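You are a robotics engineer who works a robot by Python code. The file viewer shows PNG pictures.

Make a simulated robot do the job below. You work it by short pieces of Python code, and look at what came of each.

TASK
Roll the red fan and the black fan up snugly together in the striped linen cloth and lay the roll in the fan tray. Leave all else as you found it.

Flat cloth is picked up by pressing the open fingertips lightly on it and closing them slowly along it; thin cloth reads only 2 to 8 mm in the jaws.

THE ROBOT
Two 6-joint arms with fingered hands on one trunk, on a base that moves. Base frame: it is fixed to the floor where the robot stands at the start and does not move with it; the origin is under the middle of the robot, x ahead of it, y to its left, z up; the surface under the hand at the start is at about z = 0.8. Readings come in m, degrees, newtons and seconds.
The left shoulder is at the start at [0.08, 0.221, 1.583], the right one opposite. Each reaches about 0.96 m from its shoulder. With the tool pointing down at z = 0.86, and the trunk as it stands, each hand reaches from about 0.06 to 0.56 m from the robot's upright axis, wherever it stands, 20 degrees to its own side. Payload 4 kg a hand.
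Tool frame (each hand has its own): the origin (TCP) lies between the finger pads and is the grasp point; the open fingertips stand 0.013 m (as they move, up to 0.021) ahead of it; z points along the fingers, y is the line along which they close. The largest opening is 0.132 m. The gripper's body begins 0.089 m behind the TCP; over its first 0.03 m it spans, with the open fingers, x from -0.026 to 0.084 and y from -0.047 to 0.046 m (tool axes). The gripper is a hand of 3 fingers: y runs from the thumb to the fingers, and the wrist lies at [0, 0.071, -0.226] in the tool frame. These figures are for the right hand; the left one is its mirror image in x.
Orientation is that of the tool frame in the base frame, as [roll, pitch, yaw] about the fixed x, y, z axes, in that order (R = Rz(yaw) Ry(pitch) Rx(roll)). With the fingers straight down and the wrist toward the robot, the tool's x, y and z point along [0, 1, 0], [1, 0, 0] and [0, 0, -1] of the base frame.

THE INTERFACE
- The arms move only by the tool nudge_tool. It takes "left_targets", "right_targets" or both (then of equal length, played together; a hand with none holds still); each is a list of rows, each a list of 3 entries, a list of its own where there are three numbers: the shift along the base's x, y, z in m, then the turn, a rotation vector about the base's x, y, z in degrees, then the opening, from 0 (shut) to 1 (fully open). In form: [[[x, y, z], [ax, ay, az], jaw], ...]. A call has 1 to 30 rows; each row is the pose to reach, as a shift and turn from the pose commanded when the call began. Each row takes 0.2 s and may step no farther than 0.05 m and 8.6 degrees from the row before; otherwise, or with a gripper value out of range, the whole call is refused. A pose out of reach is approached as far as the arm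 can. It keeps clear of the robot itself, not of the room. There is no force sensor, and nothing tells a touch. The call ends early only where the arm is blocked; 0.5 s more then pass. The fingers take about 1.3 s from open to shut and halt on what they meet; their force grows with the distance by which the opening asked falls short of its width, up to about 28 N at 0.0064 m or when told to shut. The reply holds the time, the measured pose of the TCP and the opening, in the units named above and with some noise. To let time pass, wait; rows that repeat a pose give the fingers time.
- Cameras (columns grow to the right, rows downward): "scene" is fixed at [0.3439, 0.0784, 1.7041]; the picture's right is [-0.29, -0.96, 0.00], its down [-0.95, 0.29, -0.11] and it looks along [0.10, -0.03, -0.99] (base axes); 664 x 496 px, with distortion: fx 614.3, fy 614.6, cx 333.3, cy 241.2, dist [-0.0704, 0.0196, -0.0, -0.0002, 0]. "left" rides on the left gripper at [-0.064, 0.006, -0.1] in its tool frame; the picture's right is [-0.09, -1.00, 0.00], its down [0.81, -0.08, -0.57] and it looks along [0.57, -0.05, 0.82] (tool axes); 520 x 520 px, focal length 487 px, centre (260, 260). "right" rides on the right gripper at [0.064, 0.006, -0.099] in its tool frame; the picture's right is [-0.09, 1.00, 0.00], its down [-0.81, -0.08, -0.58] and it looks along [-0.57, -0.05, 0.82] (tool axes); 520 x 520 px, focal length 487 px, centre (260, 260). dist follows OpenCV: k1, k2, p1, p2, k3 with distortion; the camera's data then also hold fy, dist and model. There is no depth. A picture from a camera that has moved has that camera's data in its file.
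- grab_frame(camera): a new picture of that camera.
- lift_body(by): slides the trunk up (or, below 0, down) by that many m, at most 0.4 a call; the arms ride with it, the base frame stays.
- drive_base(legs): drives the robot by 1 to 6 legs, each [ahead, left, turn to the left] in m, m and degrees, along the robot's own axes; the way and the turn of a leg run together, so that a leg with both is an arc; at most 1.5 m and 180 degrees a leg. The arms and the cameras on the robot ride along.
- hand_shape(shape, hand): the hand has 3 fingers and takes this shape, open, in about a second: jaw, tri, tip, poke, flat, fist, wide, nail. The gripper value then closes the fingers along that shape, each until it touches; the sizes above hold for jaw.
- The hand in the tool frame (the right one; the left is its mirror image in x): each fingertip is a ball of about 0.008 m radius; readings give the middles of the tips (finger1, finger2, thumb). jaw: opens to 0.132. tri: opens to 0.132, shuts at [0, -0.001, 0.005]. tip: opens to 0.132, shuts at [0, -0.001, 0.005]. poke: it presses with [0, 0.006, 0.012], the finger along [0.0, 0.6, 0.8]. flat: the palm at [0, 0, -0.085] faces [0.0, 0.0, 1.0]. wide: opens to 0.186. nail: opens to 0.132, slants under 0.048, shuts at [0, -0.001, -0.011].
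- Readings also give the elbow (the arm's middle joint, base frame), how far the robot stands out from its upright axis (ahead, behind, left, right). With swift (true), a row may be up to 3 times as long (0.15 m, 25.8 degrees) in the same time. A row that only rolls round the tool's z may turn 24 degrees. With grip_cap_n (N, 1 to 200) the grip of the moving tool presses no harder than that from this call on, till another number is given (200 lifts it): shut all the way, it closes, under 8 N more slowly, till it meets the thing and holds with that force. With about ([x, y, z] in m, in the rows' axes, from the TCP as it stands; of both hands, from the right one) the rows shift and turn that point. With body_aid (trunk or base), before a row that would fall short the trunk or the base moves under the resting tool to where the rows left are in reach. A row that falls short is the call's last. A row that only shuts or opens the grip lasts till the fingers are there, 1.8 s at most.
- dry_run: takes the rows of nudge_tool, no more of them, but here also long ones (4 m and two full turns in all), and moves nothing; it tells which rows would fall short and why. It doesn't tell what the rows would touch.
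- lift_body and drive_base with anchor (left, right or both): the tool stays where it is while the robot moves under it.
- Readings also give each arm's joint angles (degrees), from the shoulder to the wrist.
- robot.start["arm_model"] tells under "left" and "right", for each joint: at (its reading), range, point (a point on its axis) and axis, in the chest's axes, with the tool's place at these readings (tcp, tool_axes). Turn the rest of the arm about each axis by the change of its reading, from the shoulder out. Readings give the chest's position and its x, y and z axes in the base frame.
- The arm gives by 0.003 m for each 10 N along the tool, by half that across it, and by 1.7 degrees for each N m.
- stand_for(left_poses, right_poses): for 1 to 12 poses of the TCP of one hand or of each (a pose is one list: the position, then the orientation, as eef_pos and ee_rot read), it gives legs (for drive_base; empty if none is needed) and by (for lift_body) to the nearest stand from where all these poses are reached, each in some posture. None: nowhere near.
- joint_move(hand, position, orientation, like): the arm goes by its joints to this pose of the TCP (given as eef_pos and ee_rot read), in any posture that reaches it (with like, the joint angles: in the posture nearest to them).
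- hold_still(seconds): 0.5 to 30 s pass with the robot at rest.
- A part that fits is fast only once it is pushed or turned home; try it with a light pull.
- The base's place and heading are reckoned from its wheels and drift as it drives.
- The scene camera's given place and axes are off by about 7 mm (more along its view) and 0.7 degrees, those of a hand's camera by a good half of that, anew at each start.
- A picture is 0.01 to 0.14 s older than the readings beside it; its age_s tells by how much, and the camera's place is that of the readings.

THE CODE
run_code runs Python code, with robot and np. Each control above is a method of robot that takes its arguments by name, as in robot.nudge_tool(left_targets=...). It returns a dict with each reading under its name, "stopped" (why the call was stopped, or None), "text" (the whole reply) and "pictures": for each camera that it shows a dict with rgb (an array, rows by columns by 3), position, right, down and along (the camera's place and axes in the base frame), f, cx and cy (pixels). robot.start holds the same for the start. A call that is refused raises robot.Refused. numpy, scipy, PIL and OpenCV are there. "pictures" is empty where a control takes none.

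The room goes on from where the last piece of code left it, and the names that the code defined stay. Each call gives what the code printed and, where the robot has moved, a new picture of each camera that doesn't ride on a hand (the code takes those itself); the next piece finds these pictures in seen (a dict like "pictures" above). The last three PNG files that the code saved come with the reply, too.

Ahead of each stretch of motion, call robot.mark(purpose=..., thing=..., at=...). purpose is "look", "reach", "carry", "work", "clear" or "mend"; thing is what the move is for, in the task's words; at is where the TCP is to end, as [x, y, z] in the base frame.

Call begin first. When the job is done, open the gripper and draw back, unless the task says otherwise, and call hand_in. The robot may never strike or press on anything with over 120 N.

Request:
begin()

```text
The code runs in /workdir/runs/start0.
time: 0.0
left_eef_pos: [0.6081, 0.3059, 0.9812]
left_ee_rot: [-179.9, 0.0, 89.9]
left_finger_gap: 0.1318
left_shape: jaw
left_fingertips: [[-0.0119, 0.0742, 0.0053], [0.012, 0.074, 0.0049], [0.0002, -0.0749, 0.0039]]
left_joint angles: [8.0, 41.9, 0.0, 34.1, -5.7, -115.5, -8.6]
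left_elbow: [0.3586, 0.2591, 1.3276]
right_eef_pos: [0.5244, -0.2154, 0.9042]
right_ee_rot: [-180.0, -0.1, 90.0]
right_finger_gap: 0.1318
right_shape: jaw
right_fingertips: [[0.0123, 0.0736, 0.0045], [-0.0114, 0.0737, 0.005], [0.0003, -0.0754, 0.0043]]
right_joint angles: [-0.6, 24.7, 0.0, 50.1, 0.4, -114.7, 0.6]
right_elbow: [0.273, -0.2177, 1.2581]
trunk travel left (down, up): [-0.835, 0.005]
robot x, y, heading: [0.0023, 0.0001, -0.0]
stands out: [0.738, 0.29, 0.349, 0.293]
chest position: [0.0045, -0.0002, 1.5836]
chest axes: [[1.0, 0.0, -0.0033], [0.0, 1.0, -0.0003], [0.0033, 0.0003, 1.0]]
at 0 s; pictures: scene
```

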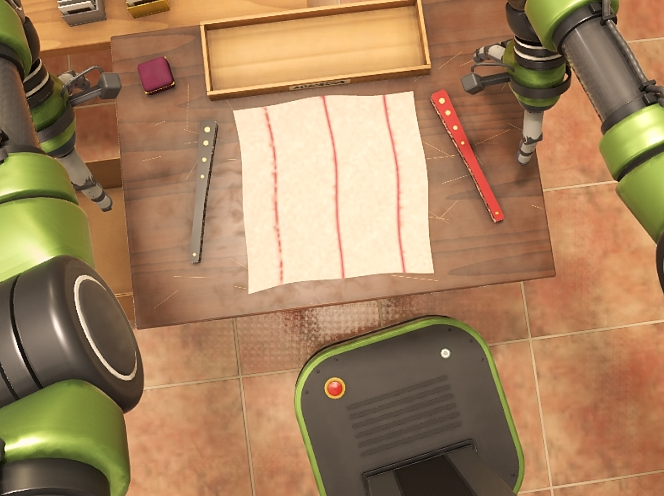

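```python
import numpy as np, cv2, json
from PIL import Image
print(robot.start.keys())
print({k:v for k,v in robot.start.items() if k not in('pictures','text')})
P={}
for c in ['scene','left','right']:
    r=robot.grab_frame(camera=c)
    p=r['pictures'][c]; P[c]=p
    print(c,{k:v for k,v in p.items() if k!='rgb'})
im=Image.fromarray(P['scene']['rgb']); im.crop((90,0,580,340)).resize((1470,1020),Image.LANCZOS).save('s.png')
Image.fromarray(P['left']['rgb']).resize((1040,1040),Image.LANCZOS).save('l.png')
Image.fromarray(P['right']['rgb']).resize((1040,1040),Image.LANCZOS).save('r.png')
```

```text
dict_keys(['stopped', 'text', 'time', 'left_eef_pos', 'left_ee_rot', 'left_finger_gap', 'left_shape', 'left_fingertips', 'left_joint angles', 'left_elbow', 'right_eef_pos', 'right_ee_rot', 'right_finger_gap', 'right_shape', 'right_fingertips', 'right_joint angles', 'right_elbow', 'trunk travel left (down, up)', 'robot x, y, heading', 'stands out', 'chest position', 'chest axes', 'pictures', 'arm_model'])
{'stopped': None, 'time': 0.0, 'left_eef_pos': [0.6081, 0.3059, 0.9812], 'left_ee_rot': [-179.9, 0.0, 89.9], 'left_finger_gap': 0.1318, 'left_shape': 'jaw', 'left_fingertips': [[-0.0119, 0.0742, 0.0053], [0.012, 0.074, 0.0049], [0.0002, -0.0749, 0.0039]], 'left_joint angles': [8.0, 41.9, 0.0, 34.1, -5.7, -115.5, -8.6], 'left_elbow': [0.3586, 0.2591, 1.3276], 'right_eef_pos': [0.5244, -0.2154, 0.9042], 'right_ee_rot': [-180.0, -0.1, 90.0], 'right_finger_gap': 0.1318, 'right_shape': 'jaw', 'right_fingertips': [[0.0123, 0.0736, 0.0045], [-0.0114, 0.0737, 0.005], [0.0003, -0.0754, 0.0043]], 'right_joint angles': [-0.6, 24.7, 0.0, 50.1, 0.4, -114.7, 0.6], 'right_elbow': [0.273, -0.2177, 1.2581], 'trunk travel left (down, up)': [-0.835, 0.005], 'robot x, y, heading': [0.0023, 0.0001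, -0.0], 'stands out': [0.738, 0.29, 0.349, 0.293], 'chest position': [0.0045, -0.0002, 1.5836], 'chest axes': [[1.0, 0.0, -0.0033], [0.0, 1.0, -0.0003], [0.0033, 0.0003, 1.0]], 'arm_model': {'left': {'at': [8.04, 41.9, 0.0, 34.1, -5.69, -115.49, -8.62], 'range': [[-107.0, 107.0], [-66.0, 124.0], [0.0, 0.0], [2.0, 147.0], [-164.0, 164.0], [-115.0, 115.0], [-172.0, 172.0]], 'point': [[0.0744, 0.2204, 0.1041], [0.0747, 0.2204, 0.0004], [0.1494, 0.231, -0.083], [0.3515, 0.2594, -0.2524], [0.4478, 0.273, -0.3154], [0.6714, 0.3046, -0.3709], [0.6267, 0.3046, -0.4248]], 'axis': [[-0.0033, -0.0003, 1.0], [0.1398, -0.9902, 0.0002], [0.0, 0.0, 0.0], [0.1398, -0.9902, 0.0002], [-0.9616, -0.1357, 0.2387], [0.1157, -0.9886, -0.096], [0.6386, 0.0, 0.7695]], 'slides': [False, False, False, False, False, False, False], 'tcp': [0.6019, 0.3046, -0.5969], 'tool_axes': [[-0.0004, 1.0, 0.0003], [1.0, 0.0004, 0.0054], [0.0054, 0.0003, -1.0]]}, 'right': {'at': [-0.59, 24.72, 0.0, 50.12, 0.41, -114.71, 0.63], 'range': [[-107.0, 107.0], [-66.0, 124.0], [0.0, 0.0], [2.0, 147.0], [-164.0, 164.0], [-115.0, 115.0], [-172.0, 172.0]], 'point': [[0.0744, -0.2213, 0.1039], [0.0747, -0.2212, 0.0003], [0.1221, -0.2207, -0.1017], [0.2671, -0.2192, -0.3238], [0.363, -0.2182, -0.3887], [0.5877, -0.2159, -0.4488], [0.543, -0.2159, -0.5027]], 'axis': [[0.0033, 0.0003, -1.0], [0.0103, -0.9999, -0.0002], [0.0, 0.0, 0.0], [0.0103, -0.9999, -0.0002], [0.966, 0.01, -0.2583], [0.0084, -0.9999, -0.0072], [-0.6384, 0.0001, -0.7697]], 'slides': [False, False, False, False, False, False, False], 'tcp': [0.5183, -0.2158, -0.6748], 'tool_axes': [[0.0, 1.0, 0.0002], [1.0, 0.0, 0.0057], [0.0057, 0.0002, -1.0]]}}}
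scene {'position': array([0.3439, 0.0784, 1.7041]), 'right': array([-0.2892, -0.9573,  0.    ]), 'down': array([-0.9516,  0.2875, -0.1089]), 'along': array([ 0.1042, -0.0315, -0.9941]), 'f': 614.3, 'cx': 333.3, 'cy': 241.2, 'fy': 614.6, 'dist': array([-0.0704,  0.0196, -0.    , -0.0002,  0.    ]), 'model': 'radial', 'age_s': 0.022}
left {'position': array([0.6151, 0.2406, 1.0806]), 'right': array([-0.9959, -0.0907,  0.0014]), 'down': array([-0.0734,  0.8146,  0.5754]), 'along': array([-0.0533,  0.5729, -0.8179]), 'f': 487.4, 'cx': 260.0, 'cy': 260.0, 'age_s': 0.03}
right {'position': array([ 0.5296, -0.1497,  1.0052]), 'right': array([ 0.9957, -0.0924, -0.0016]), 'down': array([-0.0747, -0.8144,  0.5756]), 'along': array([-0.0545, -0.573 , -0.8177]), 'f': 487.4, 'cx': 260.0, 'cy': 260.0, 'age_s': 0.04}
at 0 s; pictures: s.png, l.png, r.png
```

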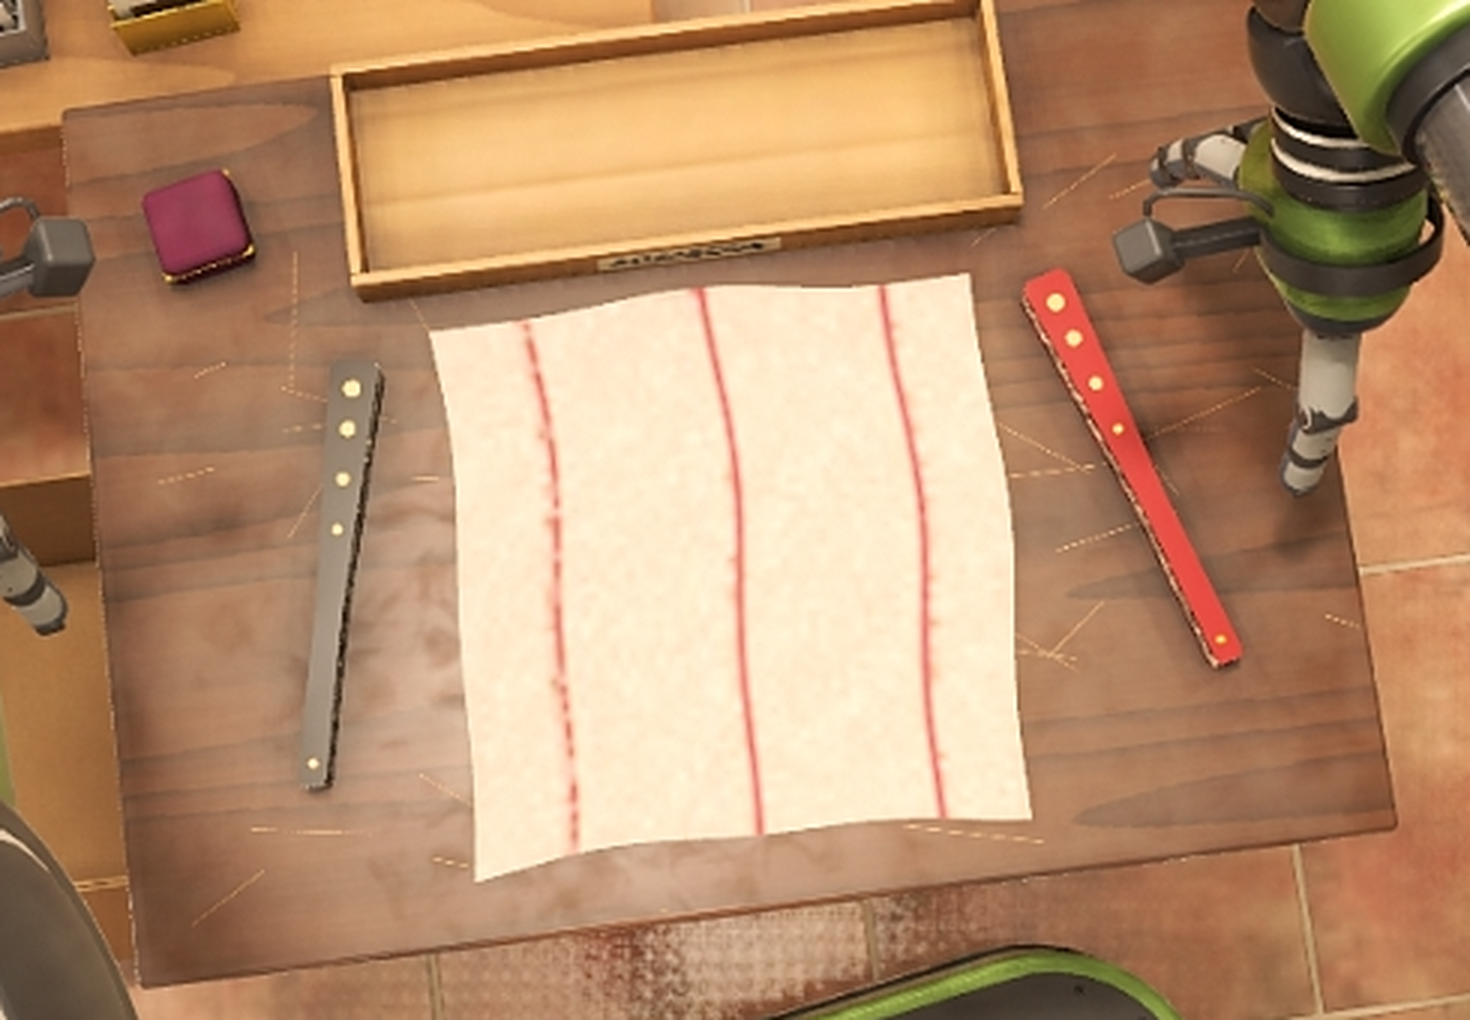

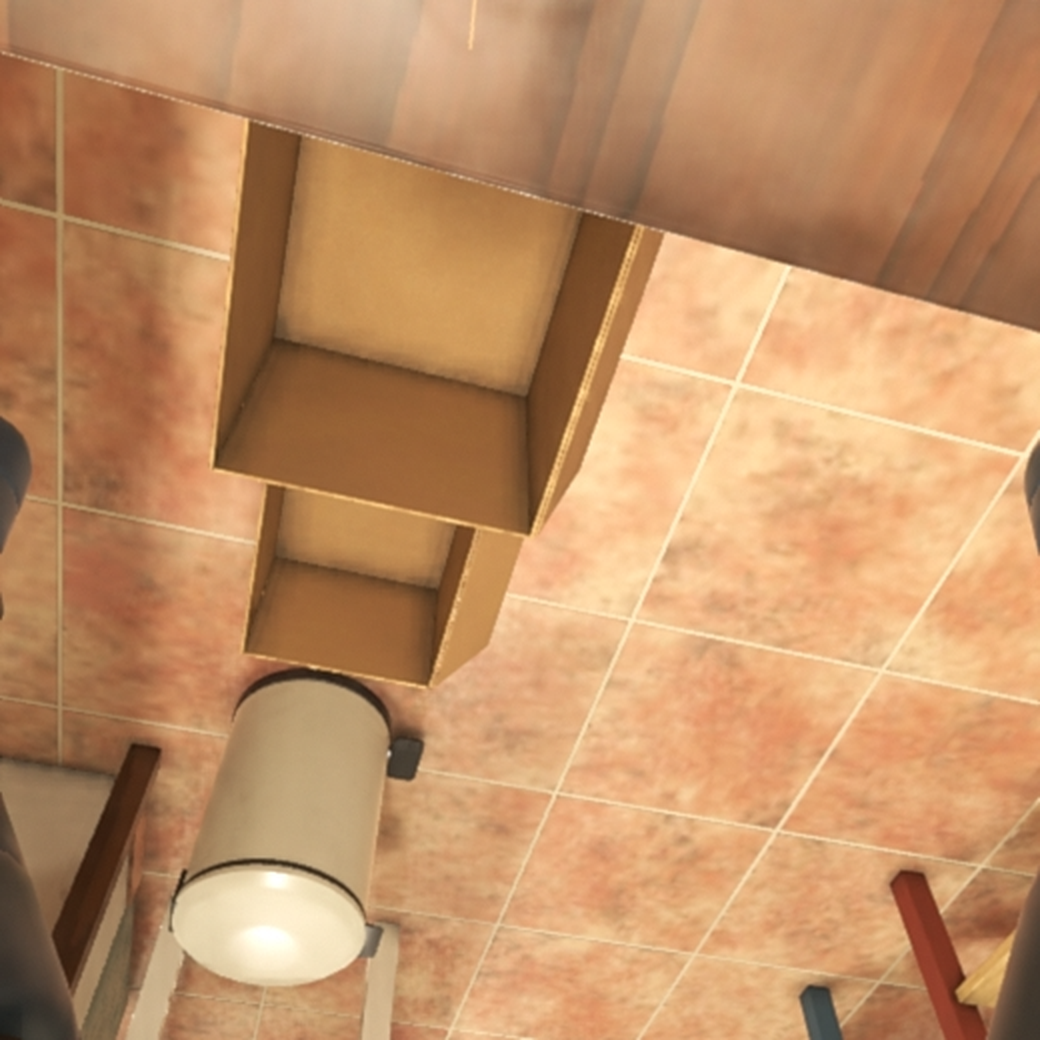

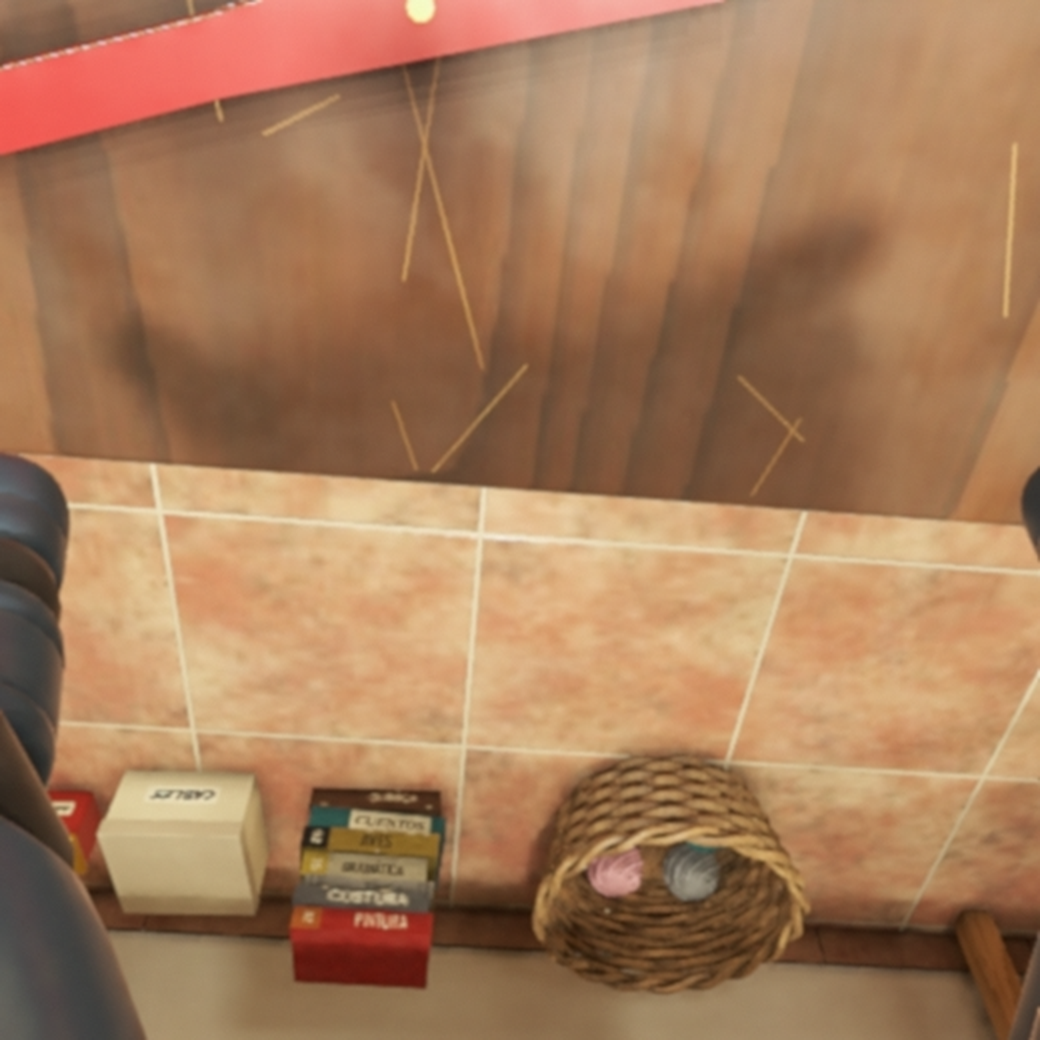

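```python
from scipy.spatial.transform import Rotation as Rot
np.set_printoptions(precision=4,suppress=True)
def ray(p,u,v):
    if 'dist' in p and p.get('dist') is not None:
        K=np.array([[p['f'],0,p['cx']],[0,p.get('fy',p['f']),p['cy']],[0,0,1.]])
        x,y=cv2.undistortPoints(np.array([[[u,v]]],float),K,np.array(p['dist'],float))[0,0]
    else:
        x=(u-p['cx'])/p['f'];y=(v-p['cy'])/p['f']
    d=x*np.array(p['right'])+y*np.array(p['down'])+np.array(p['along'])
    return np.array(p['position']),d/np.linalg.norm(d)
def bp(p,u,v,z=0.8):
    o,d=ray(p,u,v); return o+d*(z-o[2])/d[2]
def proj(p,X):
    X=np.array(X,float)-np.array(p['position'])
    x=X@np.array(p['right'])/(X@np.array(p['along']));y=X@np.array(p['down'])/(X@np.array(p['along']))
    if p.get('dist') is not None:
        k1,k2,p1,p2,k3=p['dist'];r2=x*x+y*y;s=1+k1*r2+k2*r2*r2+k3*r2**3
        x,y=x*s+2*p1*x*y+p2*(r2+2*x*x),y*s+p1*(r2+2*y*y)+2*p2*x*y
    return np.array([p['cx']+p['f']*x,p['cy']+p.get('fy',p['f'])*y])
def tri(obs):
    A=np.zeros((3,3));b=np.zeros(3)
    for p,u,v in obs:
        o,d=ray(p,u,v);M=np.eye(3)-np.outer(d,d);A+=M;b+=M@o
    X=np.linalg.solve(A,b)
    return X,[np.round(proj(p,X)-[u,v],1) for p,u,v in obs]
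S=P['scene']
def s3(u,v): return (90+(u+.5)/3-.5,(v+.5)/3-.5)
pts=dict(cFL=(430,332),cFR=(969,274),cNR=(1032,820),cNL=(476,881),cNM=(761,833),cFM=(701,287),cLM=(459,600),cRM=(1014,545),
 tabNL=(141,987),tabNR=(1397,826),tabFL=(63,112),
 trayNLb=(362,301),trayNRb=(1021,221))
for k,v in pts.items(): print(k,bp(S,*s3(*v)))
for k,v in dict(red1=(1055,302),red2=(1074,338),red3=(1096,383),red4=(1118,429),redp=(1220,639),redE1=(1043,277),redE2=(1226,658),b1=(351,388),b2=(347,428),b3=(343,479),b4=(337,529),bp=(313,763),bE1=(353,362),bE2=(312,786)).items(): print(k,bp(S,*s3(*v),0.815))
for k,v in dict(trNL=(352,278),trNR=(1024,196),trFL=(331,68),trFR=(992,-8)).items(): print(k,bp(S,*s3(*v),0.83))
print(tri([(S,*s3(1118,429)),(P['right'],421/2,8/2)]))
print(tri([(S,*s3(1096,383)),(P['right'],421/2,8/2)]))
# table edge, right camera
for u,v in [(20,455),(1020,522)]:
    print([bp(P['right'],u/2,v/2,z) for z in (0.79,0.8,0.81)])
for u,v in [(1397,826),(1345,480)]:
    print([bp(S,*s3(u,v),z) for z in (0.79,0.8,0.81)])
for u,v in [(0,52),(1040,330)]:
    print([bp(P['left'],u/2,v/2,z) for z in (0.79,0.8,0.81)])
for u,v in [(141,987),(63,112)]:
    print([bp(S,*s3(u,v),z) for z in (0.79,0.8,0.81)])
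```

```text
cFL [0.6748 0.138  0.8   ]
cFR [ 0.6247 -0.1333  0.8   ]
cNR [ 0.3507 -0.0784  0.8   ]
cNL [0.401  0.1916 0.8   ]
cNM [0.3832 0.0511 0.8   ]
cFM [ 0.6573 -0.0004  0.8   ]
cLM [0.5376 0.1613 0.8   ]
cRM [ 0.4842 -0.1119  0.8   ]
tabNL [0.3985 0.3638 0.8   ]
tabNR [ 0.2949 -0.2514  0.8   ]
tabFL [0.8464 0.29   0.8   ]
trayNLb [0.7008 0.1669 0.8   ]
trayNRb [ 0.644  -0.1676  0.8   ]
red1 [ 0.5939 -0.1667  0.815 ]
red2 [ 0.5734 -0.17    0.815 ]
red3 [ 0.5483 -0.1733  0.815 ]
red4 [ 0.5228 -0.1764  0.815 ]
redp [ 0.4081 -0.1916  0.815 ]
redE1 [ 0.608 -0.165  0.815]
redE2 [ 0.3984 -0.1914  0.815 ]
b1 [0.6531 0.1825 0.815 ]
b2 [0.6339 0.1898 0.815 ]
b3 [0.6095 0.1986 0.815 ]
b4 [0.5861 0.2081 0.815 ]
bp [0.4779 0.25   0.815 ]
bE1 [0.6657 0.1781 0.815 ]
bE2 [0.4672 0.2535 0.815 ]
trNL [0.7018 0.1656 0.83  ]
trNR [ 0.646  -0.1649  0.83  ]
trFL [0.8113 0.1471 0.83  ]
trFR [ 0.7537 -0.1833  0.83  ]
(array([ 0.5145, -0.1669,  0.853 ]), [array([1. , 0.2]), array([ 1.8, -5.5])])
(array([ 0.5233, -0.154 ,  0.9098]), [array([6.1, 0.7]), array([ 14.8, -51.4])])
[array([ 0.3886, -0.2683,  0.79  ]), array([ 0.3952, -0.2628,  0.8   ]), array([ 0.4017, -0.2573,  0.81  ])]
[array([ 0.6497, -0.3135,  0.79  ]), array([ 0.6441, -0.3059,  0.8   ]), array([ 0.6385, -0.2983,  0.81  ])]
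[array([ 0.2944, -0.2551,  0.79  ]), array([ 0.2949, -0.2514,  0.8   ]), array([ 0.2955, -0.2478,  0.81  ])]
[array([ 0.4693, -0.2873,  0.79  ]), array([ 0.4679, -0.2833,  0.8   ]), array([ 0.4665, -0.2793,  0.81  ])]
[array([0.7513, 0.3017, 0.79  ]), array([0.7466, 0.2996, 0.8   ]), array([0.7419, 0.2975, 0.81  ])]
[array([0.4368, 0.355 , 0.79  ]), array([0.4429, 0.351 , 0.8   ]), array([0.4491, 0.3471, 0.81  ])]
[array([0.3991, 0.367 , 0.79  ]), array([0.3985, 0.3638, 0.8   ]), array([0.3979, 0.3606, 0.81  ])]
[array([0.852 , 0.2923, 0.79  ]), array([0.8464, 0.29  , 0.8   ]), array([0.8409, 0.2876, 0.81  ])]
at 0 s; pictures: none, as the robot has not moved
```

```python
from scipy.optimize import least_squares
AM=robot.start['arm_model']
CH0=np.array(robot.start['chest position']); CA=np.array(robot.start['chest axes']).T
def fk(h,q,full=False):
    m=AM[h]; R=np.eye(3); t=np.zeros(3); pts=[]
    for i in range(7):
        p=np.array(m['point'][i]); pts.append(R@p+t)
        if i==2: continue
        a=np.array(m['axis'][i]); a=a/np.linalg.norm(a)
        Ri=Rot.from_rotvec(a*np.radians(q[i]-m['at'][i])).as_matrix()
        t=t+R@(p-Ri@p); R=R@Ri
    pos=R@np.array(m['tcp'])+t; Rt=R@np.array(m['tool_axes']).T
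    if full: return CH0+CA@pos, CA@Rt,[CH0+CA@x for x in pts]
    return CH0+CA@pos, CA@Rt
IDX=[0,1,3,4,5,6]
def ik(h,pos,R,q0,dz=0,base=(0,0,0)):
    m=AM[h]; lo=np.array([m['range'][i][0] for i in IDX])-.6; hi=np.array([m['range'][i][1] for i in IDX])+.6
    Rb=Rot.from_euler('z',base[2],degrees=True).as_matrix()
    pos=Rb.T@(np.array(pos)-[base[0],base[1],dz]); R=Rb.T@R
    def f(x):
        q=np.zeros(7); q[IDX]=x; p,Rr=fk(h,q)
        return np.r_[(p-pos)*100,Rot.from_matrix(Rr@R.T).as_rotvec()*20]
    s=least_squares(f,np.clip(np.array(q0,float)[IDX],lo+.01,hi-.01),bounds=(lo,hi),max_nfev=60)
    q=np.zeros(7); q[IDX]=s.x
    return q,np.linalg.norm(s.fun)
TH=-10.2
U=np.array([np.cos(np.radians(TH)),np.sin(np.radians(TH)),0]); V=np.array([-U[1],U[0],0]); Z=np.array([0,0,1.])
def Rdown(head):
    y=np.array([np.cos(np.radians(head)),np.sin(np.radians(head)),0]); z=-Z; x=np.cross(y,z)
    return np.c_[x,y,z]
def rv(a,deg): return Rot.from_rotvec(np.array(a)*np.radians(deg)).as_matrix()
print(fk('right',robot.start['right_joint angles']))
C0=np.array([0.52,0.027,0.8])
for k,v in pts.items():
    X=bp(S,*s3(*v))-C0; print(k,round(X@U,4),round(X@V,4))
print('base',[bp(S,u,v,0.25) for u,v in [(440,318),(297,385),(522,440),(340,342)]])
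print('dot from right',[bp(P['right'],421/2,8/2,z) for z in (0.81,0.815,0.82,0.83)])
for h,sv in (('right',-0.08),('left',0.08)):
  for head,name in ((TH,'default'),(TH+180,'rev')):
    for uu in (-0.08,0.03,0.12):
        out=[]
        for tilt in (-60,-45,-30,0,15,30,45,60):
            R=rv(V,tilt)@Rdown(head); pos=C0+uu*U+sv*V+0.02*Z
            best=None
            for q0 in ([0,20,0,60,0,-90,0],[0,20,0,60,30,-40,150],[0,20,0,60,-30,-40,-150],[0,20,0,60,150,40,0],[0,20,0,60,-150,40,0]):
                q,e=ik(h,pos,R,q0)
                if e<0.05: best=q;break
            out.append(f"{tilt}:"+('X' if best is None else str(np.round(best[4:]).astype(int))))
        print(h,name,uu,' '.join(out))
```

```text
(array([ 0.5203, -0.2161,  0.9069]), array([[-0.0006,  1.    ,  0.0019],
       [ 1.    ,  0.0006,  0.0001],
       [ 0.0001,  0.0019, -1.    ]]))
cFL 0.1327 0.1367
cFR 0.1314 -0.1392
cNR -0.148 -0.1337
cNL -0.1462 0.1409
cNM -0.1389 -0.0005
cFM 0.14 -0.0027
cLM -0.0065 0.1353
cRM -0.0107 -0.143
tabNL -0.1792 0.31
tabNR -0.1722 -0.3139
tabFL 0.2747 0.3166
trayNLb 0.1532 0.1697
trayNRb 0.1566 -0.1696
base [array([ 0.2494, -0.1558,  0.25  ]), array([0.1982, 0.2108, 0.25  ]), array([-0.0768, -0.254 ,  0.25  ]), array([0.2644, 0.086 , 0.25  ])]
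dot from right [array([ 0.5093, -0.1734,  0.81  ]), array([ 0.5098, -0.1728,  0.815 ]), array([ 0.5104, -0.1722,  0.82  ]), array([ 0.5114, -0.171 ,  0.83  ])]
right default -0.08 -60:[-22 -50  72] -45:[ -4 -62  52] -30:[  7 -76  41] 0:[ 20 -95  28] 15:X 30:X 45:X 60:X
right default 0.03 -60:[-20 -42  56] -45:[ -4 -58  40] -30:[  6 -72  31] 0:X 15:X 30:X 45:X 60:X
right default 0.12 -60:X -45:X -30:X 0:X 15:X 30:X 45:X 60:X
right rev -0.08 -60:X -45:[-104  -72  -40] -30:[-89 -55 -61] 0:[ -40  -45 -111] 15:[ -20  -51 -131] 30:[  -7  -56 -143] 45:X 60:X
right rev 0.03 -60:X -45:X -30:[-102  -42  -55] 0:[ -39  -35 -118] 15:[ -20  -38 -136] 30:X 45:X 60:X
right rev 0.12 -60:X -45:X -30:X 0:X 15:X 30:X 45:X 60:X
left default -0.08 -60:[ -4 -38  11] -45:[ -1 -60   7] -30:[  1 -79   5] 0:[  3 -98   3] 15:X 30:X 45:X 60:X
left default 0.03 -60:[ -3 -37   8] -45:[  0 -57   5] -30:[  1 -72   4] 0:X 15:X 30:X 45:X 60:X
left default 0.12 -60:X -45:X -30:X 0:X 15:X 30:X 45:X 60:X
left rev -0.08 -60:X -45:[ 15  43 170] -30:[ 28  17 156] 0:[  -8  -29 -169] 15:X 30:X 45:X 60:X
left rev 0.03 -60:X -45:X -30:[ 18  17 164] 0:[  -7  -23 -170] 15:X 30:X 45:X 60:X
left rev 0.12 -60:X -45:X -30:X 0:X 15:X 30:X 45:X 60:X
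at 0 s; pictures: none, as the robot has not moved
```

```python
import time
def fkfast_setup(h):
    m=AM[h]; return [np.array(m['point'][i]) for i in IDX],[np.array(m['axis'][i])/np.linalg.norm(m['axis'][i]) for i in IDX],np.array([m['at'][i] for i in IDX]),np.array(m['tcp']),np.array(m['tool_axes']).T
FS={h:fkfast_setup(h) for h in ('left','right')}
def rodr(a,t):
    K=np.array([[0,-a[2],a[1]],[a[2],0,-a[0]],[-a[1],a[0],0]]); return np.eye(3)+np.sin(t)*K+(1-np.cos(t))*K@K
def fkj(h,x):
    Ps,As,at,tcp,TA=FS[h]; R=np.eye(3);t=np.zeros(3);ps=[];ax=[]
    for i in range(6):
        ps.append(R@Ps[i]+t); ax.append(R@As[i]); Ri=rodr(As[i],np.radians(x[i]-at[i]))
        t=t+R@(Ps[i]-Ri@Ps[i]); R=R@Ri
    p=R@tcp+t; ps=np.array(ps); ax=np.array(ax)
    J=np.r_[CA@np.cross(ax,p-ps).T,CA@ax.T]
    return CH0+CA@p,CA@R@TA,J,CH0+ps@CA.T
LO=np.array([-107,-66,2,-164,-115.5,-172.]);HI=np.array([107,124,147,164,115.5,172.])
def ik2(h,pos,R,x0,dz=0,base=(0,0,0)):
    Rb=rv(Z,base[2]); pos=Rb.T@(np.array(pos)-[base[0],base[1],dz]); R=Rb.T@R
    x=np.array(x0,float); W=np.r_[1,1,1,.3,.3,.3]
    for it in range(40):
        p,Rr,J,_=fkj(h,x); e=np.r_[pos-p,Rot.from_matrix(R@Rr.T).as_rotvec()]*W
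        if np.linalg.norm(e)<3e-4: break
        Jw=J*W[:,None]; d=np.degrees(Jw.T@np.linalg.solve(Jw@Jw.T+1e-4*np.eye(6),e))
        d*=min(1,25/np.abs(d).max()); x=np.clip(x+d,LO,HI)
    return x,np.linalg.norm(e)
SEEDS=([0,20,60,0,-90,0],[0,20,60,30,-40,150],[0,20,60,-30,-40,-150],[0,20,60,150,40,0],[0,20,60,-150,40,0])
def anyik(h,pos,R,dz=0,base=(0,0,0),seeds=SEEDS):
    for s in seeds:
        x,e=ik2(h,pos,R,s,dz,base)
        if e<1e-3: return x
t0=time.time()
for bx in (0,0.08):
 for dz in (-0.1,-0.2,-0.3):
  print('base',bx,'dz',dz)
  for h,sv in (('right',-0.07),('left',0.07)):
   for head,name in ((TH,'def'),(TH+180,'rev')):
    for uu in (-0.08,0.08):
        out=[]
        for tilt in (-60,-30,0,15,30,45,60):
            x=anyik(h,C0+uu*U+sv*V+0.02*Z,rv(V,tilt)@Rdown(head),dz,(bx,0,0),SEEDS[:1] if name=='def' else SEEDS[1:])
            out.append(f"{tilt}:"+('X' if x is None else ','.join(str(int(a)) for a in x[3:])))
        print('  ',h,name,uu,' '.join(out))
print(time.time()-t0)
```

```text
base 0 dz -0.1
   right def -0.08 -60:-18,-67,65 -30:6,-94,44 0:23,-115,37 15:X 30:X 45:X 60:X
   right def 0.08 -60:-14,-60,44 -30:5,-89,30 0:X 15:X 30:X 45:X 60:X
   right rev -0.08 -60:71,82,129 -30:-75,-58,-83 0:-32,-60,-123 15:-17,-68,-136 30:-5,-76,-144 45:2,-81,-149 60:X
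   right rev 0.08 -60:51,66,143 -30:-78,-38,-88 0:-26,-49,-135 15:-14,-56,-145 30:X 45:X 60:X
   left def -0.08 -60:-4,-55,12 -30:1,-96,7 0:X 15:X 30:X 45:X 60:X
   left def 0.08 -60:-2,-56,7 -30:0,-90,4 0:X 15:X 30:X 45:X 60:X
   left rev -0.08 -60:19,50,164 -30:-75,-10,-101 0:-6,-46,-169 15:X 30:X 45:X 60:X
   left rev 0.08 -60:9,49,172 -30:-55,-7,-122 0:X 15:X 30:X 45:X 60:X
base 0 dz -0.2
   right def -0.08 -60:-17,-83,59 -30:7,-110,46 0:X 15:X 30:X 45:X 60:X
   right def 0.08 -60:-12,-78,40 -30:5,-107,32 0:X 15:X 30:X 45:X 60:X
   right rev -0.08 -60:-105,-76,-69 -30:-67,-64,-101 0:-28,-74,-132 15:-15,-84,-141 30:-5,-93,-145 45:2,-99,-148 60:9,-102,-151
   right rev 0.08 -60:-116,-53,-59 -30:-59,-45,-113 0:-22,-65,-144 15:-12,-75,-150 30:-4,-80,-153 45:X 60:X
   left def -0.08 -60:-3,-71,11 -30:1,-113,7 0:X 15:X 30:X 45:X 60:X
   left def 0.08 -60:-2,-73,6 -30:0,-108,5 0:X 15:X 30:X 45:X 60:X
   left rev -0.08 -60:26,35,155 -30:-29,-21,-148 0:-5,-63,-171 15:X 30:X 45:X 60:X
   left rev 0.08 -60:16,27,164 -30:-15,-22,-163 0:X 15:X 30:X 45:X 60:X
base 0 dz -0.3
   right def -0.08 -60:-17,-99,54 -30:X 0:X 15:X 30:X 45:X 60:X
   right def 0.08 -60:-12,-94,36 -30:X 0:X 15:X 30:X 45:X 60:X
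   right rev -0.08 -60:-100,-73,-85 -30:-60,-71,-117 0:-27,-89,-140 15:-16,-100,-145 30:-6,-109,-147 45:2,-115,-147 60:X
   right rev 0.08 -60:-103,-47,-81 -30:-48,-54,-131 0:-20,-80,-150 15:-11,-90,-153 30:-4,-96,-155 45:2,-99,-156 60:X
   left def -0.08 -60:-3,-88,9 -30:X 0:X 15:X 30:X 45:X 60:X
   left def 0.08 -60:-2,-90,5 -30:X 0:X 15:X 30:X 45:X 60:X
   left rev -0.08 -60:42,22,137 -30:-17,-36,-161 0:X 15:X 30:X 45:X 60:X
   left rev 0.08 -60:37,12,141 -30:-9,-38,-170 0:X 15:X 30:X 45:X 60:X
base 0.08 dz -0.1
   right def -0.08 -60:-20,-71,79 -30:7,-92,52 0:X 15:X 30:X 45:X 60:X
   right def 0.08 -60:-15,-63,51 -30:5,-93,35 0:18,-112,28 15:X 30:X 45:X 60:X
   right rev -0.08 -60:81,95,126 -30:-73,-72,-78 0:-35,-65,-114 15:-19,-71,-129 30:-6,-79,-139 45:2,-85,-145 60:10,-89,-150
   right rev 0.08 -60:60,70,135 -30:-76,-45,-87 0:-28,-54,-133 15:-14,-64,-144 30:-4,-71,-150 45:2,-68,-155 60:X
   left def -0.08 -60:-8,-52,24 -30:2,-95,12 0:X 15:X 30:X 45:X 60:X
   left def 0.08 -60:-4,-57,11 -30:1,-95,7 0:4,-112,6 15:X 30:X 45:X 60:X
   left rev -0.08 -60:40,61,150 -30:89,21,98 0:-11,-45,-161 15:-5,-63,-168 30:-1,-76,-170 45:X 60:X
   left rev 0.08 -60:17,48,165 -30:-64,-11,-112 0:-7,-45,-168 15:-3,-59,-171 30:X 45:X 60:X
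base 0.08 dz -0.2
   right def -0.08 -60:-19,-86,73 -30:8,-109,55 0:X 15:X 30:X 45:X 60:X
   right def 0.08 -60:-14,-80,46 -30:6,-110,36 0:X 15:X 30:X 45:X 60:X
   right rev -0.08 -60:-99,-93,-72 -30:-69,-77,-94 0:-32,-79,-124 15:-18,-87,-134 30:-6,-95,-140 45:2,-103,-144 60:10,-108,-146
   right rev 0.08 -60:-111,-61,-64 -30:-62,-51,-109 0:-24,-69,-141 15:-13,-80,-148 30:-4,-88,-151 45:2,-93,-154 60:7,-89,-157
   left def -0.08 -60:-7,-67,22 -30:2,-112,12 0:X 15:X 30:X 45:X 60:X
   left def 0.08 -60:-3,-74,10 -30:1,-112,8 0:X 15:X 30:X 45:X 60:X
   left rev -0.08 -60:48,50,137 -30:-56,-25,-118 0:-9,-61,-165 15:-4,-79,-169 30:-1,-93,-171 45:X 60:X
   left rev 0.08 -60:26,30,154 -30:-25,-23,-152 0:-5,-62,-171 15:X 30:X 45:X 60:X
base 0.08 dz -0.3
   right def -0.08 -60:-19,-102,67 -30:X 0:X 15:X 30:X 45:X 60:X
   right def 0.08 -60:-14,-96,42 -30:X 0:X 15:X 30:X 45:X 60:X
   right rev -0.08 -60:-99,-90,-88 -30:-66,-83,-110 0:-32,-94,-133 15:-18,-103,-140 30:-6,-112,-142 45:X 60:X
   right rev 0.08 -60:-102,-56,-83 -30:-52,-60,-126 0:-22,-85,-148 15:-13,-96,-151 30:-4,-104,-153 45:2,-110,-153 60:8,-112,-154
   left def -0.08 -60:-6,-84,20 -30:X 0:X 15:X 30:X 45:X 60:X
   left def 0.08 -60:-3,-91,9 -30:X 0:X 15:X 30:X 45:X 60:X
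   left rev -0.08 -60:58,42,121 -30:-37,-36,-140 0:-8,-79,-168 15:-4,-97,-170 30:-1,-110,-171 45:X 60:X
   left rev 0.08 -60:48,17,130 -30:-15,-39,-163 0:X 15:X 30:X 45:X 60:X
10.022789478302002
at 0 s; pictures: none, as the robot has not moved
```

```python
def W(u,v,z): return np.array([C0[0],C0[1],0])+u*U+v*V+z*Z
def track(h,poses,x0,dz,base):
    out=[];x=np.array(x0,float)
    for pos,R in poses:
        x,e=ik2(h,pos,R,x,dz,base); out.append((x.copy(),e))
    return out
for bu in (-0.485,):
  b=W(bu,0,0); base=(b[0],b[1],TH); print('base',base)
  for dz in (-0.15,-0.2,-0.25,-0.3):
    print('dz',dz)
    h='right'
    for uu in (-0.12,-0.06,0,0.06,0.21):
        out=[]
        for tilt in (-40,-25,0,30,45,55,65):
            x=anyik(h,W(uu,-0.07,0.82),rv(V,tilt)@Rdown(TH+180),dz,base,[[0,20,60,-30,-60,-130]])
            out.append(f"{tilt}:"+('X' if x is None else ','.join(str(int(a)) for a in x[2:])))
        print('  ',uu,' '.join(out))
    print('  pickR',anyik('right',[0.505,-0.177,0.81],Rdown(-82.4),dz,base,[[0,20,60,-60,-80,-60]]),'pickL',anyik('left',[0.575,0.212,0.81],Rdown(69),dz,base,[[0,20,60,-60,-80,-60]]))
print('box',[bp(S,u,v,z) for u,v in [(125,295),(128,322)] for z in (0,0.3)])
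```

```text
base (np.float64(0.04266513013491774), np.float64(0.11288609905499788), -10.2)
dz -0.15
   -0.12 -40:100,-88,-58,-75 -25:108,-64,-50,-100 0:111,-25,-61,-138 30:97,-4,-86,-155 45:83,1,-94,-158 55:72,5,-98,-160 65:58,7,-101,-161
   -0.06 -40:97,-90,-45,-78 -25:104,-58,-41,-109 0:104,-21,-59,-146 30:87,-3,-84,-159 45:71,1,-92,-161 55:56,4,-94,-163 65:34,6,-92,-164
   0 -40:92,-91,-35,-81 -25:98,-52,-36,-118 0:96,-18,-58,-151 30:74,-3,-81,-161 45:54,1,-86,-163 55:30,3,-83,-165 65:X
   0.06 -40:86,-91,-29,-82 -25:91,-47,-32,-125 0:86,-16,-56,-154 30:59,-2,-76,-163 45:20,1,-71,-165 55:X 65:X
   0.21 -40:60,-104,-20,-70 -25:63,-45,-23,-128 0:48,-14,-42,-157 30:X 45:X 55:X 65:X
  pickR [   6.2684   11.0716   79.0316   37.464  -105.304    71.1604] pickL [   5.3363    9.5849   80.9712   38.9277 -100.7199   77.8599]
dz -0.2
   -0.12 -40:110,-83,-59,-84 -25:117,-59,-54,-108 0:119,-23,-68,-142 30:104,-4,-94,-156 45:92,1,-103,-158 55:82,5,-107,-159 65:70,8,-110,-160
   -0.06 -40:107,-83,-45,-89 -25:113,-52,-46,-119 0:112,-19,-67,-149 30:95,-3,-92,-159 45:80,1,-100,-161 55:68,4,-103,-162 65:52,7,-104,-163
   0 -40:103,-80,-36,-95 -25:107,-45,-41,-128 0:104,-16,-66,-153 30:83,-3,-89,-161 45:65,1,-95,-163 55:49,3,-96,-164 65:X
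   0.06 -40:96,-76,-30,-99 -25:100,-39,-38,-135 0:94,-14,-64,-157 30:69,-2,-84,-163 45:44,1,-87,-165 55:X 65:X
   0.21 -40:72,-78,-20,-99 -25:74,-34,-30,-141 0:60,-12,-52,-160 30:X 45:X 55:X 65:X
  pickR [   6.2673   10.789    87.7291   39.2349 -111.8952   76.6876] pickL [   5.3363    9.3656   89.5891   40.2609 -107.1965   83.3734]
dz -0.25
   -0.12 -40:120,-79,-60,-93 -25:126,-54,-58,-117 0:126,-22,-76,-146 30:111,-4,-102,-157 45:99,1,-111,-158 55:X 65:X
   -0.06 -40:117,-75,-46,-100 -25:121,-46,-51,-127 0:119,-18,-75,-152 30:102,-3,-100,-160 45:88,1,-108,-161 55:77,4,-112,-161 65:64,7,-114,-162
   0 -40:112,-69,-38,-108 -25:115,-39,-48,-136 0:111,-15,-74,-156 30:90,-3,-97,-162 45:74,1,-104,-163 55:60,4,-106,-163 65:42,6,-105,-164
   0.06 -40:105,-63,-32,-114 -25:108,-34,-45,-142 0:101,-14,-71,-159 30:76,-2,-93,-164 45:56,1,-97,-165 55:33,3,-94,-166 65:X
   0.21 -40:82,-57,-23,-121 -25:82,-27,-37,-149 0:68,-11,-60,-162 30:X 45:X 55:X 65:X
  pickR None pickL [   5.3364   10.2603   96.8182   42.2403 -113.3104   89.0804]
dz -0.3
   -0.12 -40:128,-75,-62,-102 -25:134,-50,-64,-124 0:133,-21,-85,-149 30:117,-4,-111,-157 45:X 55:X 65:X
   -0.06 -40:125,-68,-49,-111 -25:129,-42,-58,-135 0:126,-18,-84,-155 30:107,-3,-108,-160 45:X 55:X 65:X
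   0 -40:120,-60,-41,-119 -25:123,-35,-55,-143 0:117,-15,-82,-158 30:96,-3,-105,-162 45:81,1,-112,-163 55:69,4,-114,-163 65:X
   0.06 -40:113,-53,-37,-127 -25:115,-30,-52,-148 0:107,-13,-79,-161 30:83,-2,-100,-164 45:64,1,-105,-164 55:47,3,-105,-165 65:X
   0.21 -40:91,-44,-28,-135 -25:90,-23,-45,-154 0:75,-10,-68,-163 30:X 45:X 55:X 65:X
  pickR None pickL None
box [array([0.5461, 0.6237, 0.    ]), array([0.5105, 0.5277, 0.3   ]), array([0.4714, 0.6349, 0.    ]), array([0.449 , 0.5369, 0.3   ])]
at 0 s; pictures: none, as the robot has not moved
```

```python
b=W(-0.485,0,0); base=(b[0],b[1],TH)
for h,p0,p1,hd in (('right',[0.519,-0.191,0.904],[0.505,-0.177,0.91],97.6),('left',[0.694,0.307,0.981],[0.575,0.212,0.92],-111)):
    x0=np.array(robot.start[h+'_joint angles'])[IDX]
    poses=[(np.array(p0)+(np.array(p1)-p0)*t,Rdown(TH+(hd-TH)*t)) for t in np.linspace(0,1,8)]
    tr=track(h,poses,x0,0,base)
    for x,e in tr: print(h,np.round(x),round(e,4))
    for dz in (0,-0.1,-0.2):
        x,e=ik2(h,[p1[0],p1[1],0.81],Rdown(hd),tr[-1][0],dz,base); print(' pick dz',dz,np.round(x),round(e,4))
        x,e=ik2(h,W(-0.03,0,0.81),Rdown(TH+180),x,dz,base); print(' place dz',dz,np.round(x),round(e,4))
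```

```text
right [  -1.   26.   48.    1. -114.    1.] 0.0002
right [  -3.   25.   50.   -9. -114.  -13.] 0.0
right [  -5.   23.   53.  -17. -112.  -27.] 0.0
right [  -7.   20.   57.  -25. -109.  -40.] 0.0001
right [  -9.   17.   62.  -32. -104.  -53.] 0.0001
right [-11.  14.  67. -36. -97. -66.] 0.0001
right [-12.  10.  72. -39. -90. -78.] 0.0001
right [-12.   6.  77. -40. -81. -90.] 0.0001
 pick dz 0 [-12.  14.  47. -45. -65. -75.] 0.0
 place dz 0 [ -36.    7.   58.  -39.  -37. -118.] 0.0
 pick dz -0.1 [-12.   6.  77. -40. -81. -90.] 0.0001
 place dz -0.1 [ -36.    0.   84.  -28.  -53. -133.] 0.0
 pick dz -0.2 [ -12.    5.   95.  -40.  -94. -101.] 0.0
 place dz -0.2 [ -36.   -1.  102.  -24.  -69. -142.] 0.0003
left [   8.   44.   30.   -6. -113.   -9.] 0.0
left [   5.   37.   40.  -14. -115.  -21.] 0.0001
left [   2.   32.   48.  -21. -114.  -34.] 0.0
left [  -1.   27.   55.  -28. -111.  -45.] 0.0001
left [  -4.   22.   62.  -33. -107.  -56.] 0.0
left [  -8.   17.   67.  -36. -101.  -66.] 0.0
left [-10.  12.  72. -39. -95. -76.] 0.0
left [-13.   8.  76. -40. -87. -84.] 0.0
 pick dz 0 [-13.  17.  44. -43. -69. -68.] 0.0001
 place dz 0 [ -36.    7.   58.  -39.  -37. -118.] 0.0
 pick dz -0.1 [-13.   8.  74. -40. -86. -83.] 0.0002
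 place dz -0.1 [ -36.    0.   84.  -28.  -53. -133.] 0.0
 pick dz -0.2 [-13.   7.  93. -41. -99. -94.] 0.0
 place dz -0.2 [ -36.   -1.  102.  -24.  -68. -142.] 0.0
at 0 s; pictures: none, as the robot has not moved
```

```python
CMD={}; LAST=[None]; SHOTS=[]
def Rof(r,h): return Rot.from_euler('xyz',r[h+'_ee_rot'],degrees=True).as_matrix()
def sync(r,hands=('left','right')):
    for h in hands: CMD[h]=[np.array(r[h+'_eef_pos'],float),Rof(r,h),CMD[h][2] if h in CMD else 1.0]
def uvz(X): X=np.array(X)-[C0[0],C0[1],0]; return np.array([X@U,X@V,X[2]])
def show(r):
    LAST[0]=r
    print('t',r['time'],'stopped',r['stopped'],'chest',r['chest position'])
    for h in ('left','right'):
        e=np.array(r[h+'_eef_pos'])-CMD[h][0]; er=np.degrees(Rot.from_matrix(Rof(r,h)@CMD[h][1].T).as_rotvec())
        print(' ',h,'uvz',uvz(r[h+'_eef_pos']),'err mm',np.round(1000*np.array([e@U,e@V,e[2]]),1),'rot',np.round([er@U,er@V,er[2]],1),'gap',r[h+'_finger_gap'],'q',r[h+'_joint angles'])
def seg(a,b,n,ease=True):
    out=[]; w=Rot.from_matrix(b[1]@a[1].T).as_rotvec()
    for i in range(1,n+1):
        t=i/n
        if ease: t=0.5*t+0.5*(3*t*t-2*t**3)
        out.append([a[0]+(np.array(b[0])-a[0])*t,Rot.from_rotvec(w*t).as_matrix()@a[1],a[2]+(b[2]-a[2])*t])
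    return out
def rows(h,path):
    p0,R0,_=CMD[h]
    return [[[float(x) for x in (p-p0)],[float(x) for x in np.degrees(Rot.from_matrix(R@R0.T).as_rotvec())],float(np.clip(j,0,1))] for p,R,j in path]
def play(left=None,right=None,dry=False,quiet=False,**kw):
    a={}
    if left: a['left_targets']=rows('left',left)
    if right: a['right_targets']=rows('right',right)
    if dry:
        r=robot.dry_run(**a); print(r['text']); return r
    r=robot.nudge_tool(**a,**kw)
    if left: CMD['left']=[np.array(left[-1][0]),left[-1][1],left[-1][2]]
    if right: CMD['right']=[np.array(right[-1][0]),right[-1][1],right[-1][2]]
    LAST[0]=r
    if not quiet or r['stopped']: show(r)
    if r['stopped']: print(r['text'])
    return r
def shot(c,save=None,k=2):
    r=robot.grab_frame(camera=c); p=r['pictures'][c]; p['r']={k_:v for k_,v in r.items() if k_ not in('pictures','text')}; p['cam']=c; SHOTS.append(p)
    if save: 
        im=Image.fromarray(p['rgb']); im.resize((im.width*k,im.height*k),Image.LANCZOS).save(save)
    return p
robot.mark(purpose='reach',thing='red fan and black fan',at=[0.505,-0.177,0.91])
r=robot.drive_base(legs=[[0.030,0.116,-10.2]])
print(r['text']); sync(r)
pl=shot('left','l.png');pr=shot('right','r.png')
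```

```text
time: 2.2
left_eef_pos: [0.6919, 0.305, 0.9829]
left_ee_rot: [-179.9, 0.0, 79.9]
left_finger_gap: 0.1318
left_shape: jaw
left_fingertips: [[-0.0119, 0.0742, 0.0053], [0.012, 0.074, 0.0049], [0.0002, -0.0749, 0.0039]]
left_joint angles: [8.0, 42.0, 0.0, 33.9, -5.7, -115.5, -8.6]
left_elbow: [0.4363, 0.3057, 1.3299]
right_eef_pos: [0.5171, -0.1923, 0.905]
right_ee_rot: [-179.9, 0.0, 79.9]
right_finger_gap: 0.1318
right_shape: jaw
right_fingertips: [[0.0123, 0.0736, 0.0045], [-0.0114, 0.0737, 0.005], [0.0003, -0.0754, 0.0043]]
right_joint angles: [-0.6, 24.7, 0.0, 50.0, 0.4, -114.7, 0.6]
right_elbow: [0.2706, -0.1496, 1.2572]
trunk travel left (down, up): [-0.835, 0.005]
robot x, y, heading: [0.0385, 0.1151, -10.4]
stands out: [0.738, 0.29, 0.348, 0.295]
chest position: [0.0433, 0.1097, 1.5818]
chest axes: [[0.9845, -0.1752, -0.0028], [0.1752, 0.9845, 0.001], [0.0025, -0.0014, 1.0]]
at 2 s; pictures: scene, l.png, r.png
```

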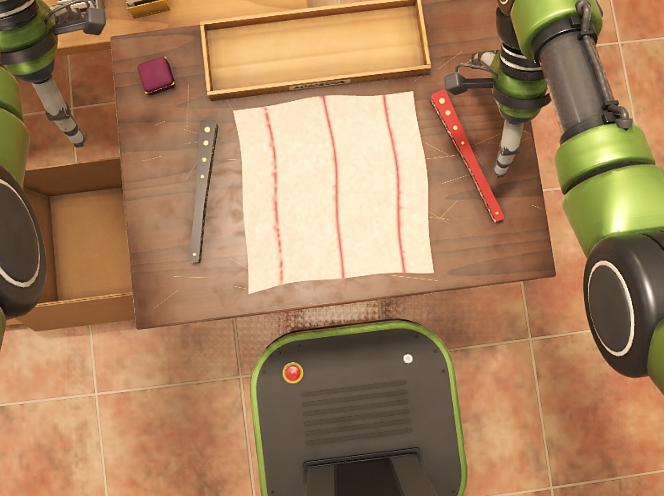

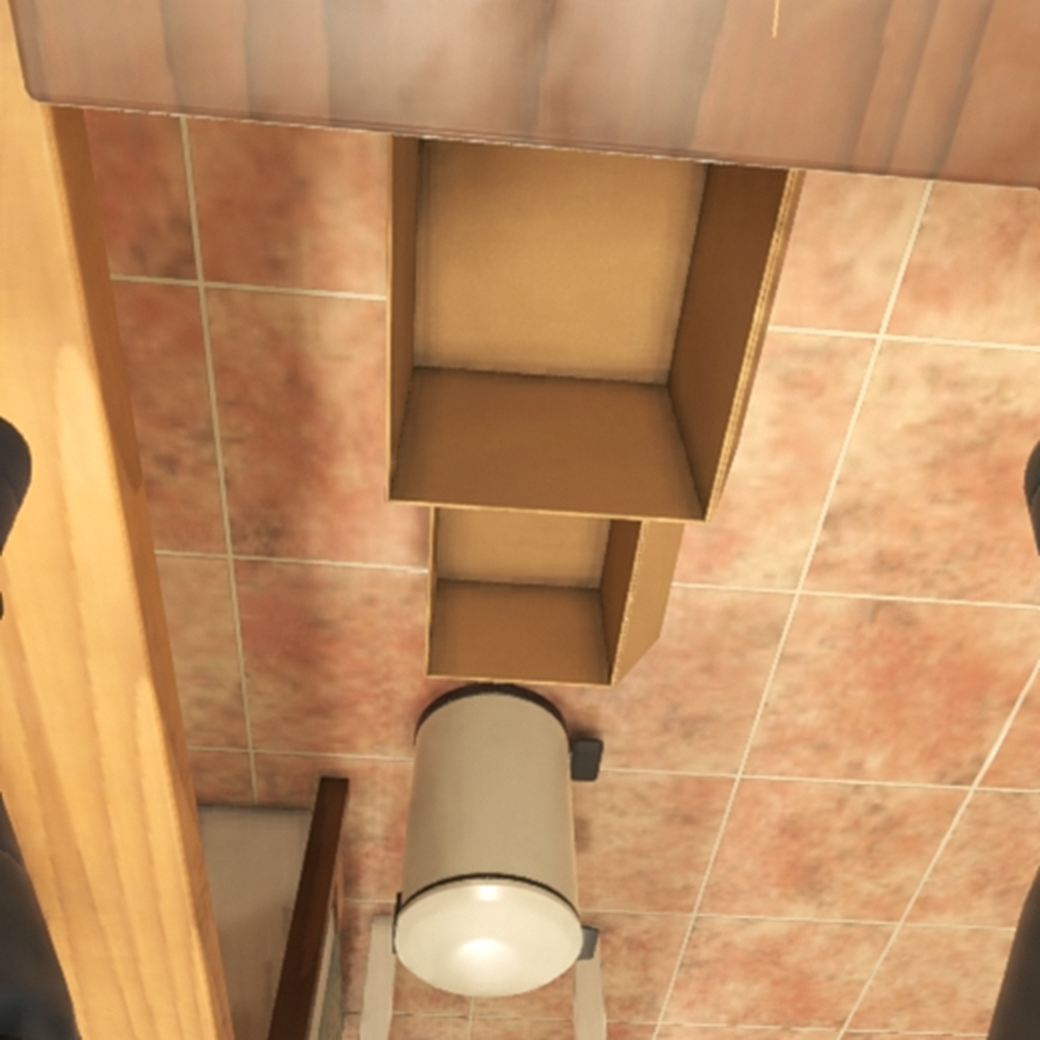

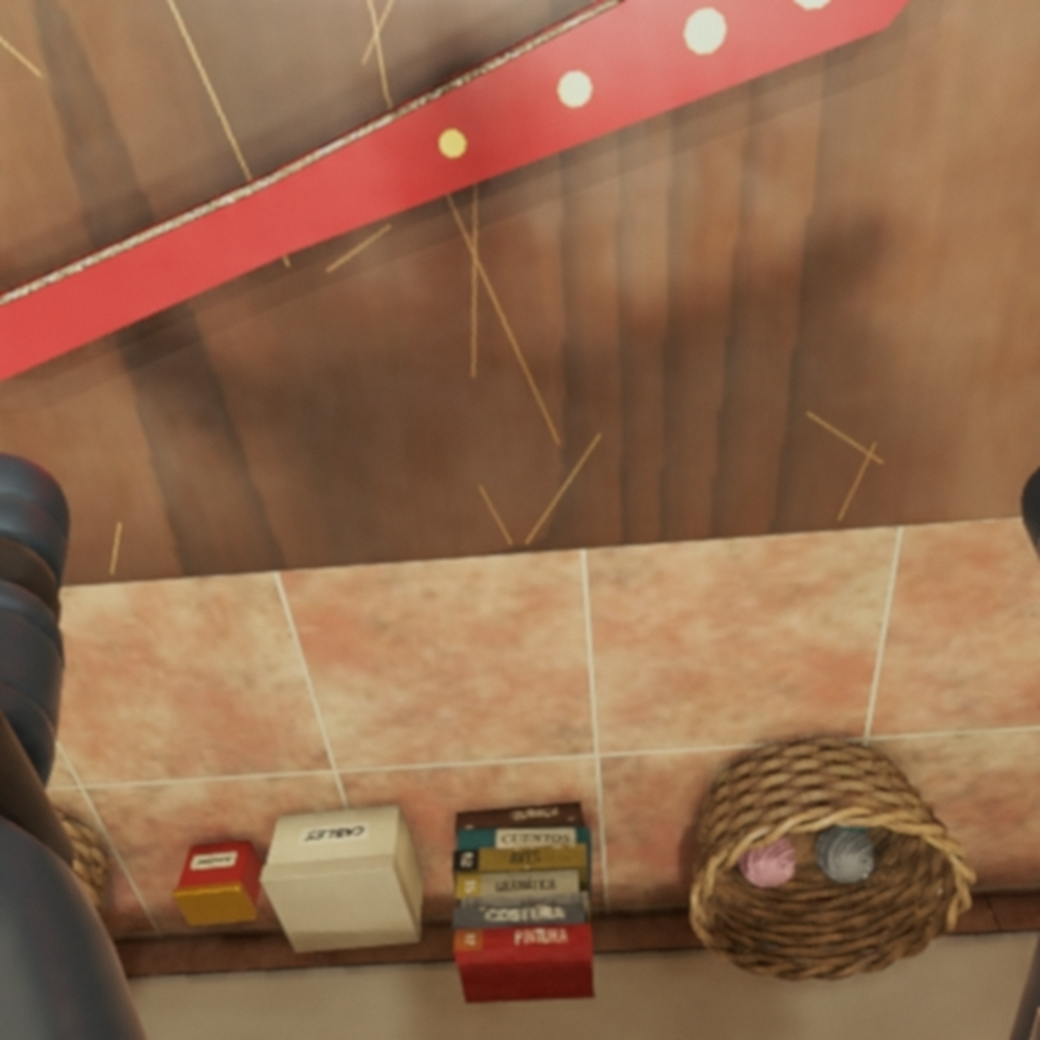

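```python
for uv in [(452,143),(575,88),(705,31)]: print(bp(pr,uv[0]/2,uv[1]/2,0.814))
PL0,PR0=pl,pr
tR=[np.array([0.495,-0.176,0.895]),Rdown(97.6),0.40]
tL=[np.array([0.565,0.210,0.895]),Rdown(-111),0.40]
pR=seg(CMD['right'],tR,15); pL=seg(CMD['left'],tL,15)
robot.mark(purpose='reach',thing='red fan and black fan',at=list(tR[0]))
r=play(pL,pR)
pl=shot('left','l.png');pr=shot('right','r.png')
print(r['left_fingertips'],r['right_fingertips'])
```

```text
[ 0.5091 -0.1717  0.814 ]
[ 0.5336 -0.1684  0.814 ]
[ 0.558  -0.1654  0.814 ]
Traceback (most recent call last):
  File "code8", line 8, in <module>
    r=play(pL,pR)
  File "code7", line 29, in play
    r=robot.nudge_tool(**a,**kw)
Refused: row 7 steps farther than a row can; nothing moved
at 2 s; pictures: scene
```

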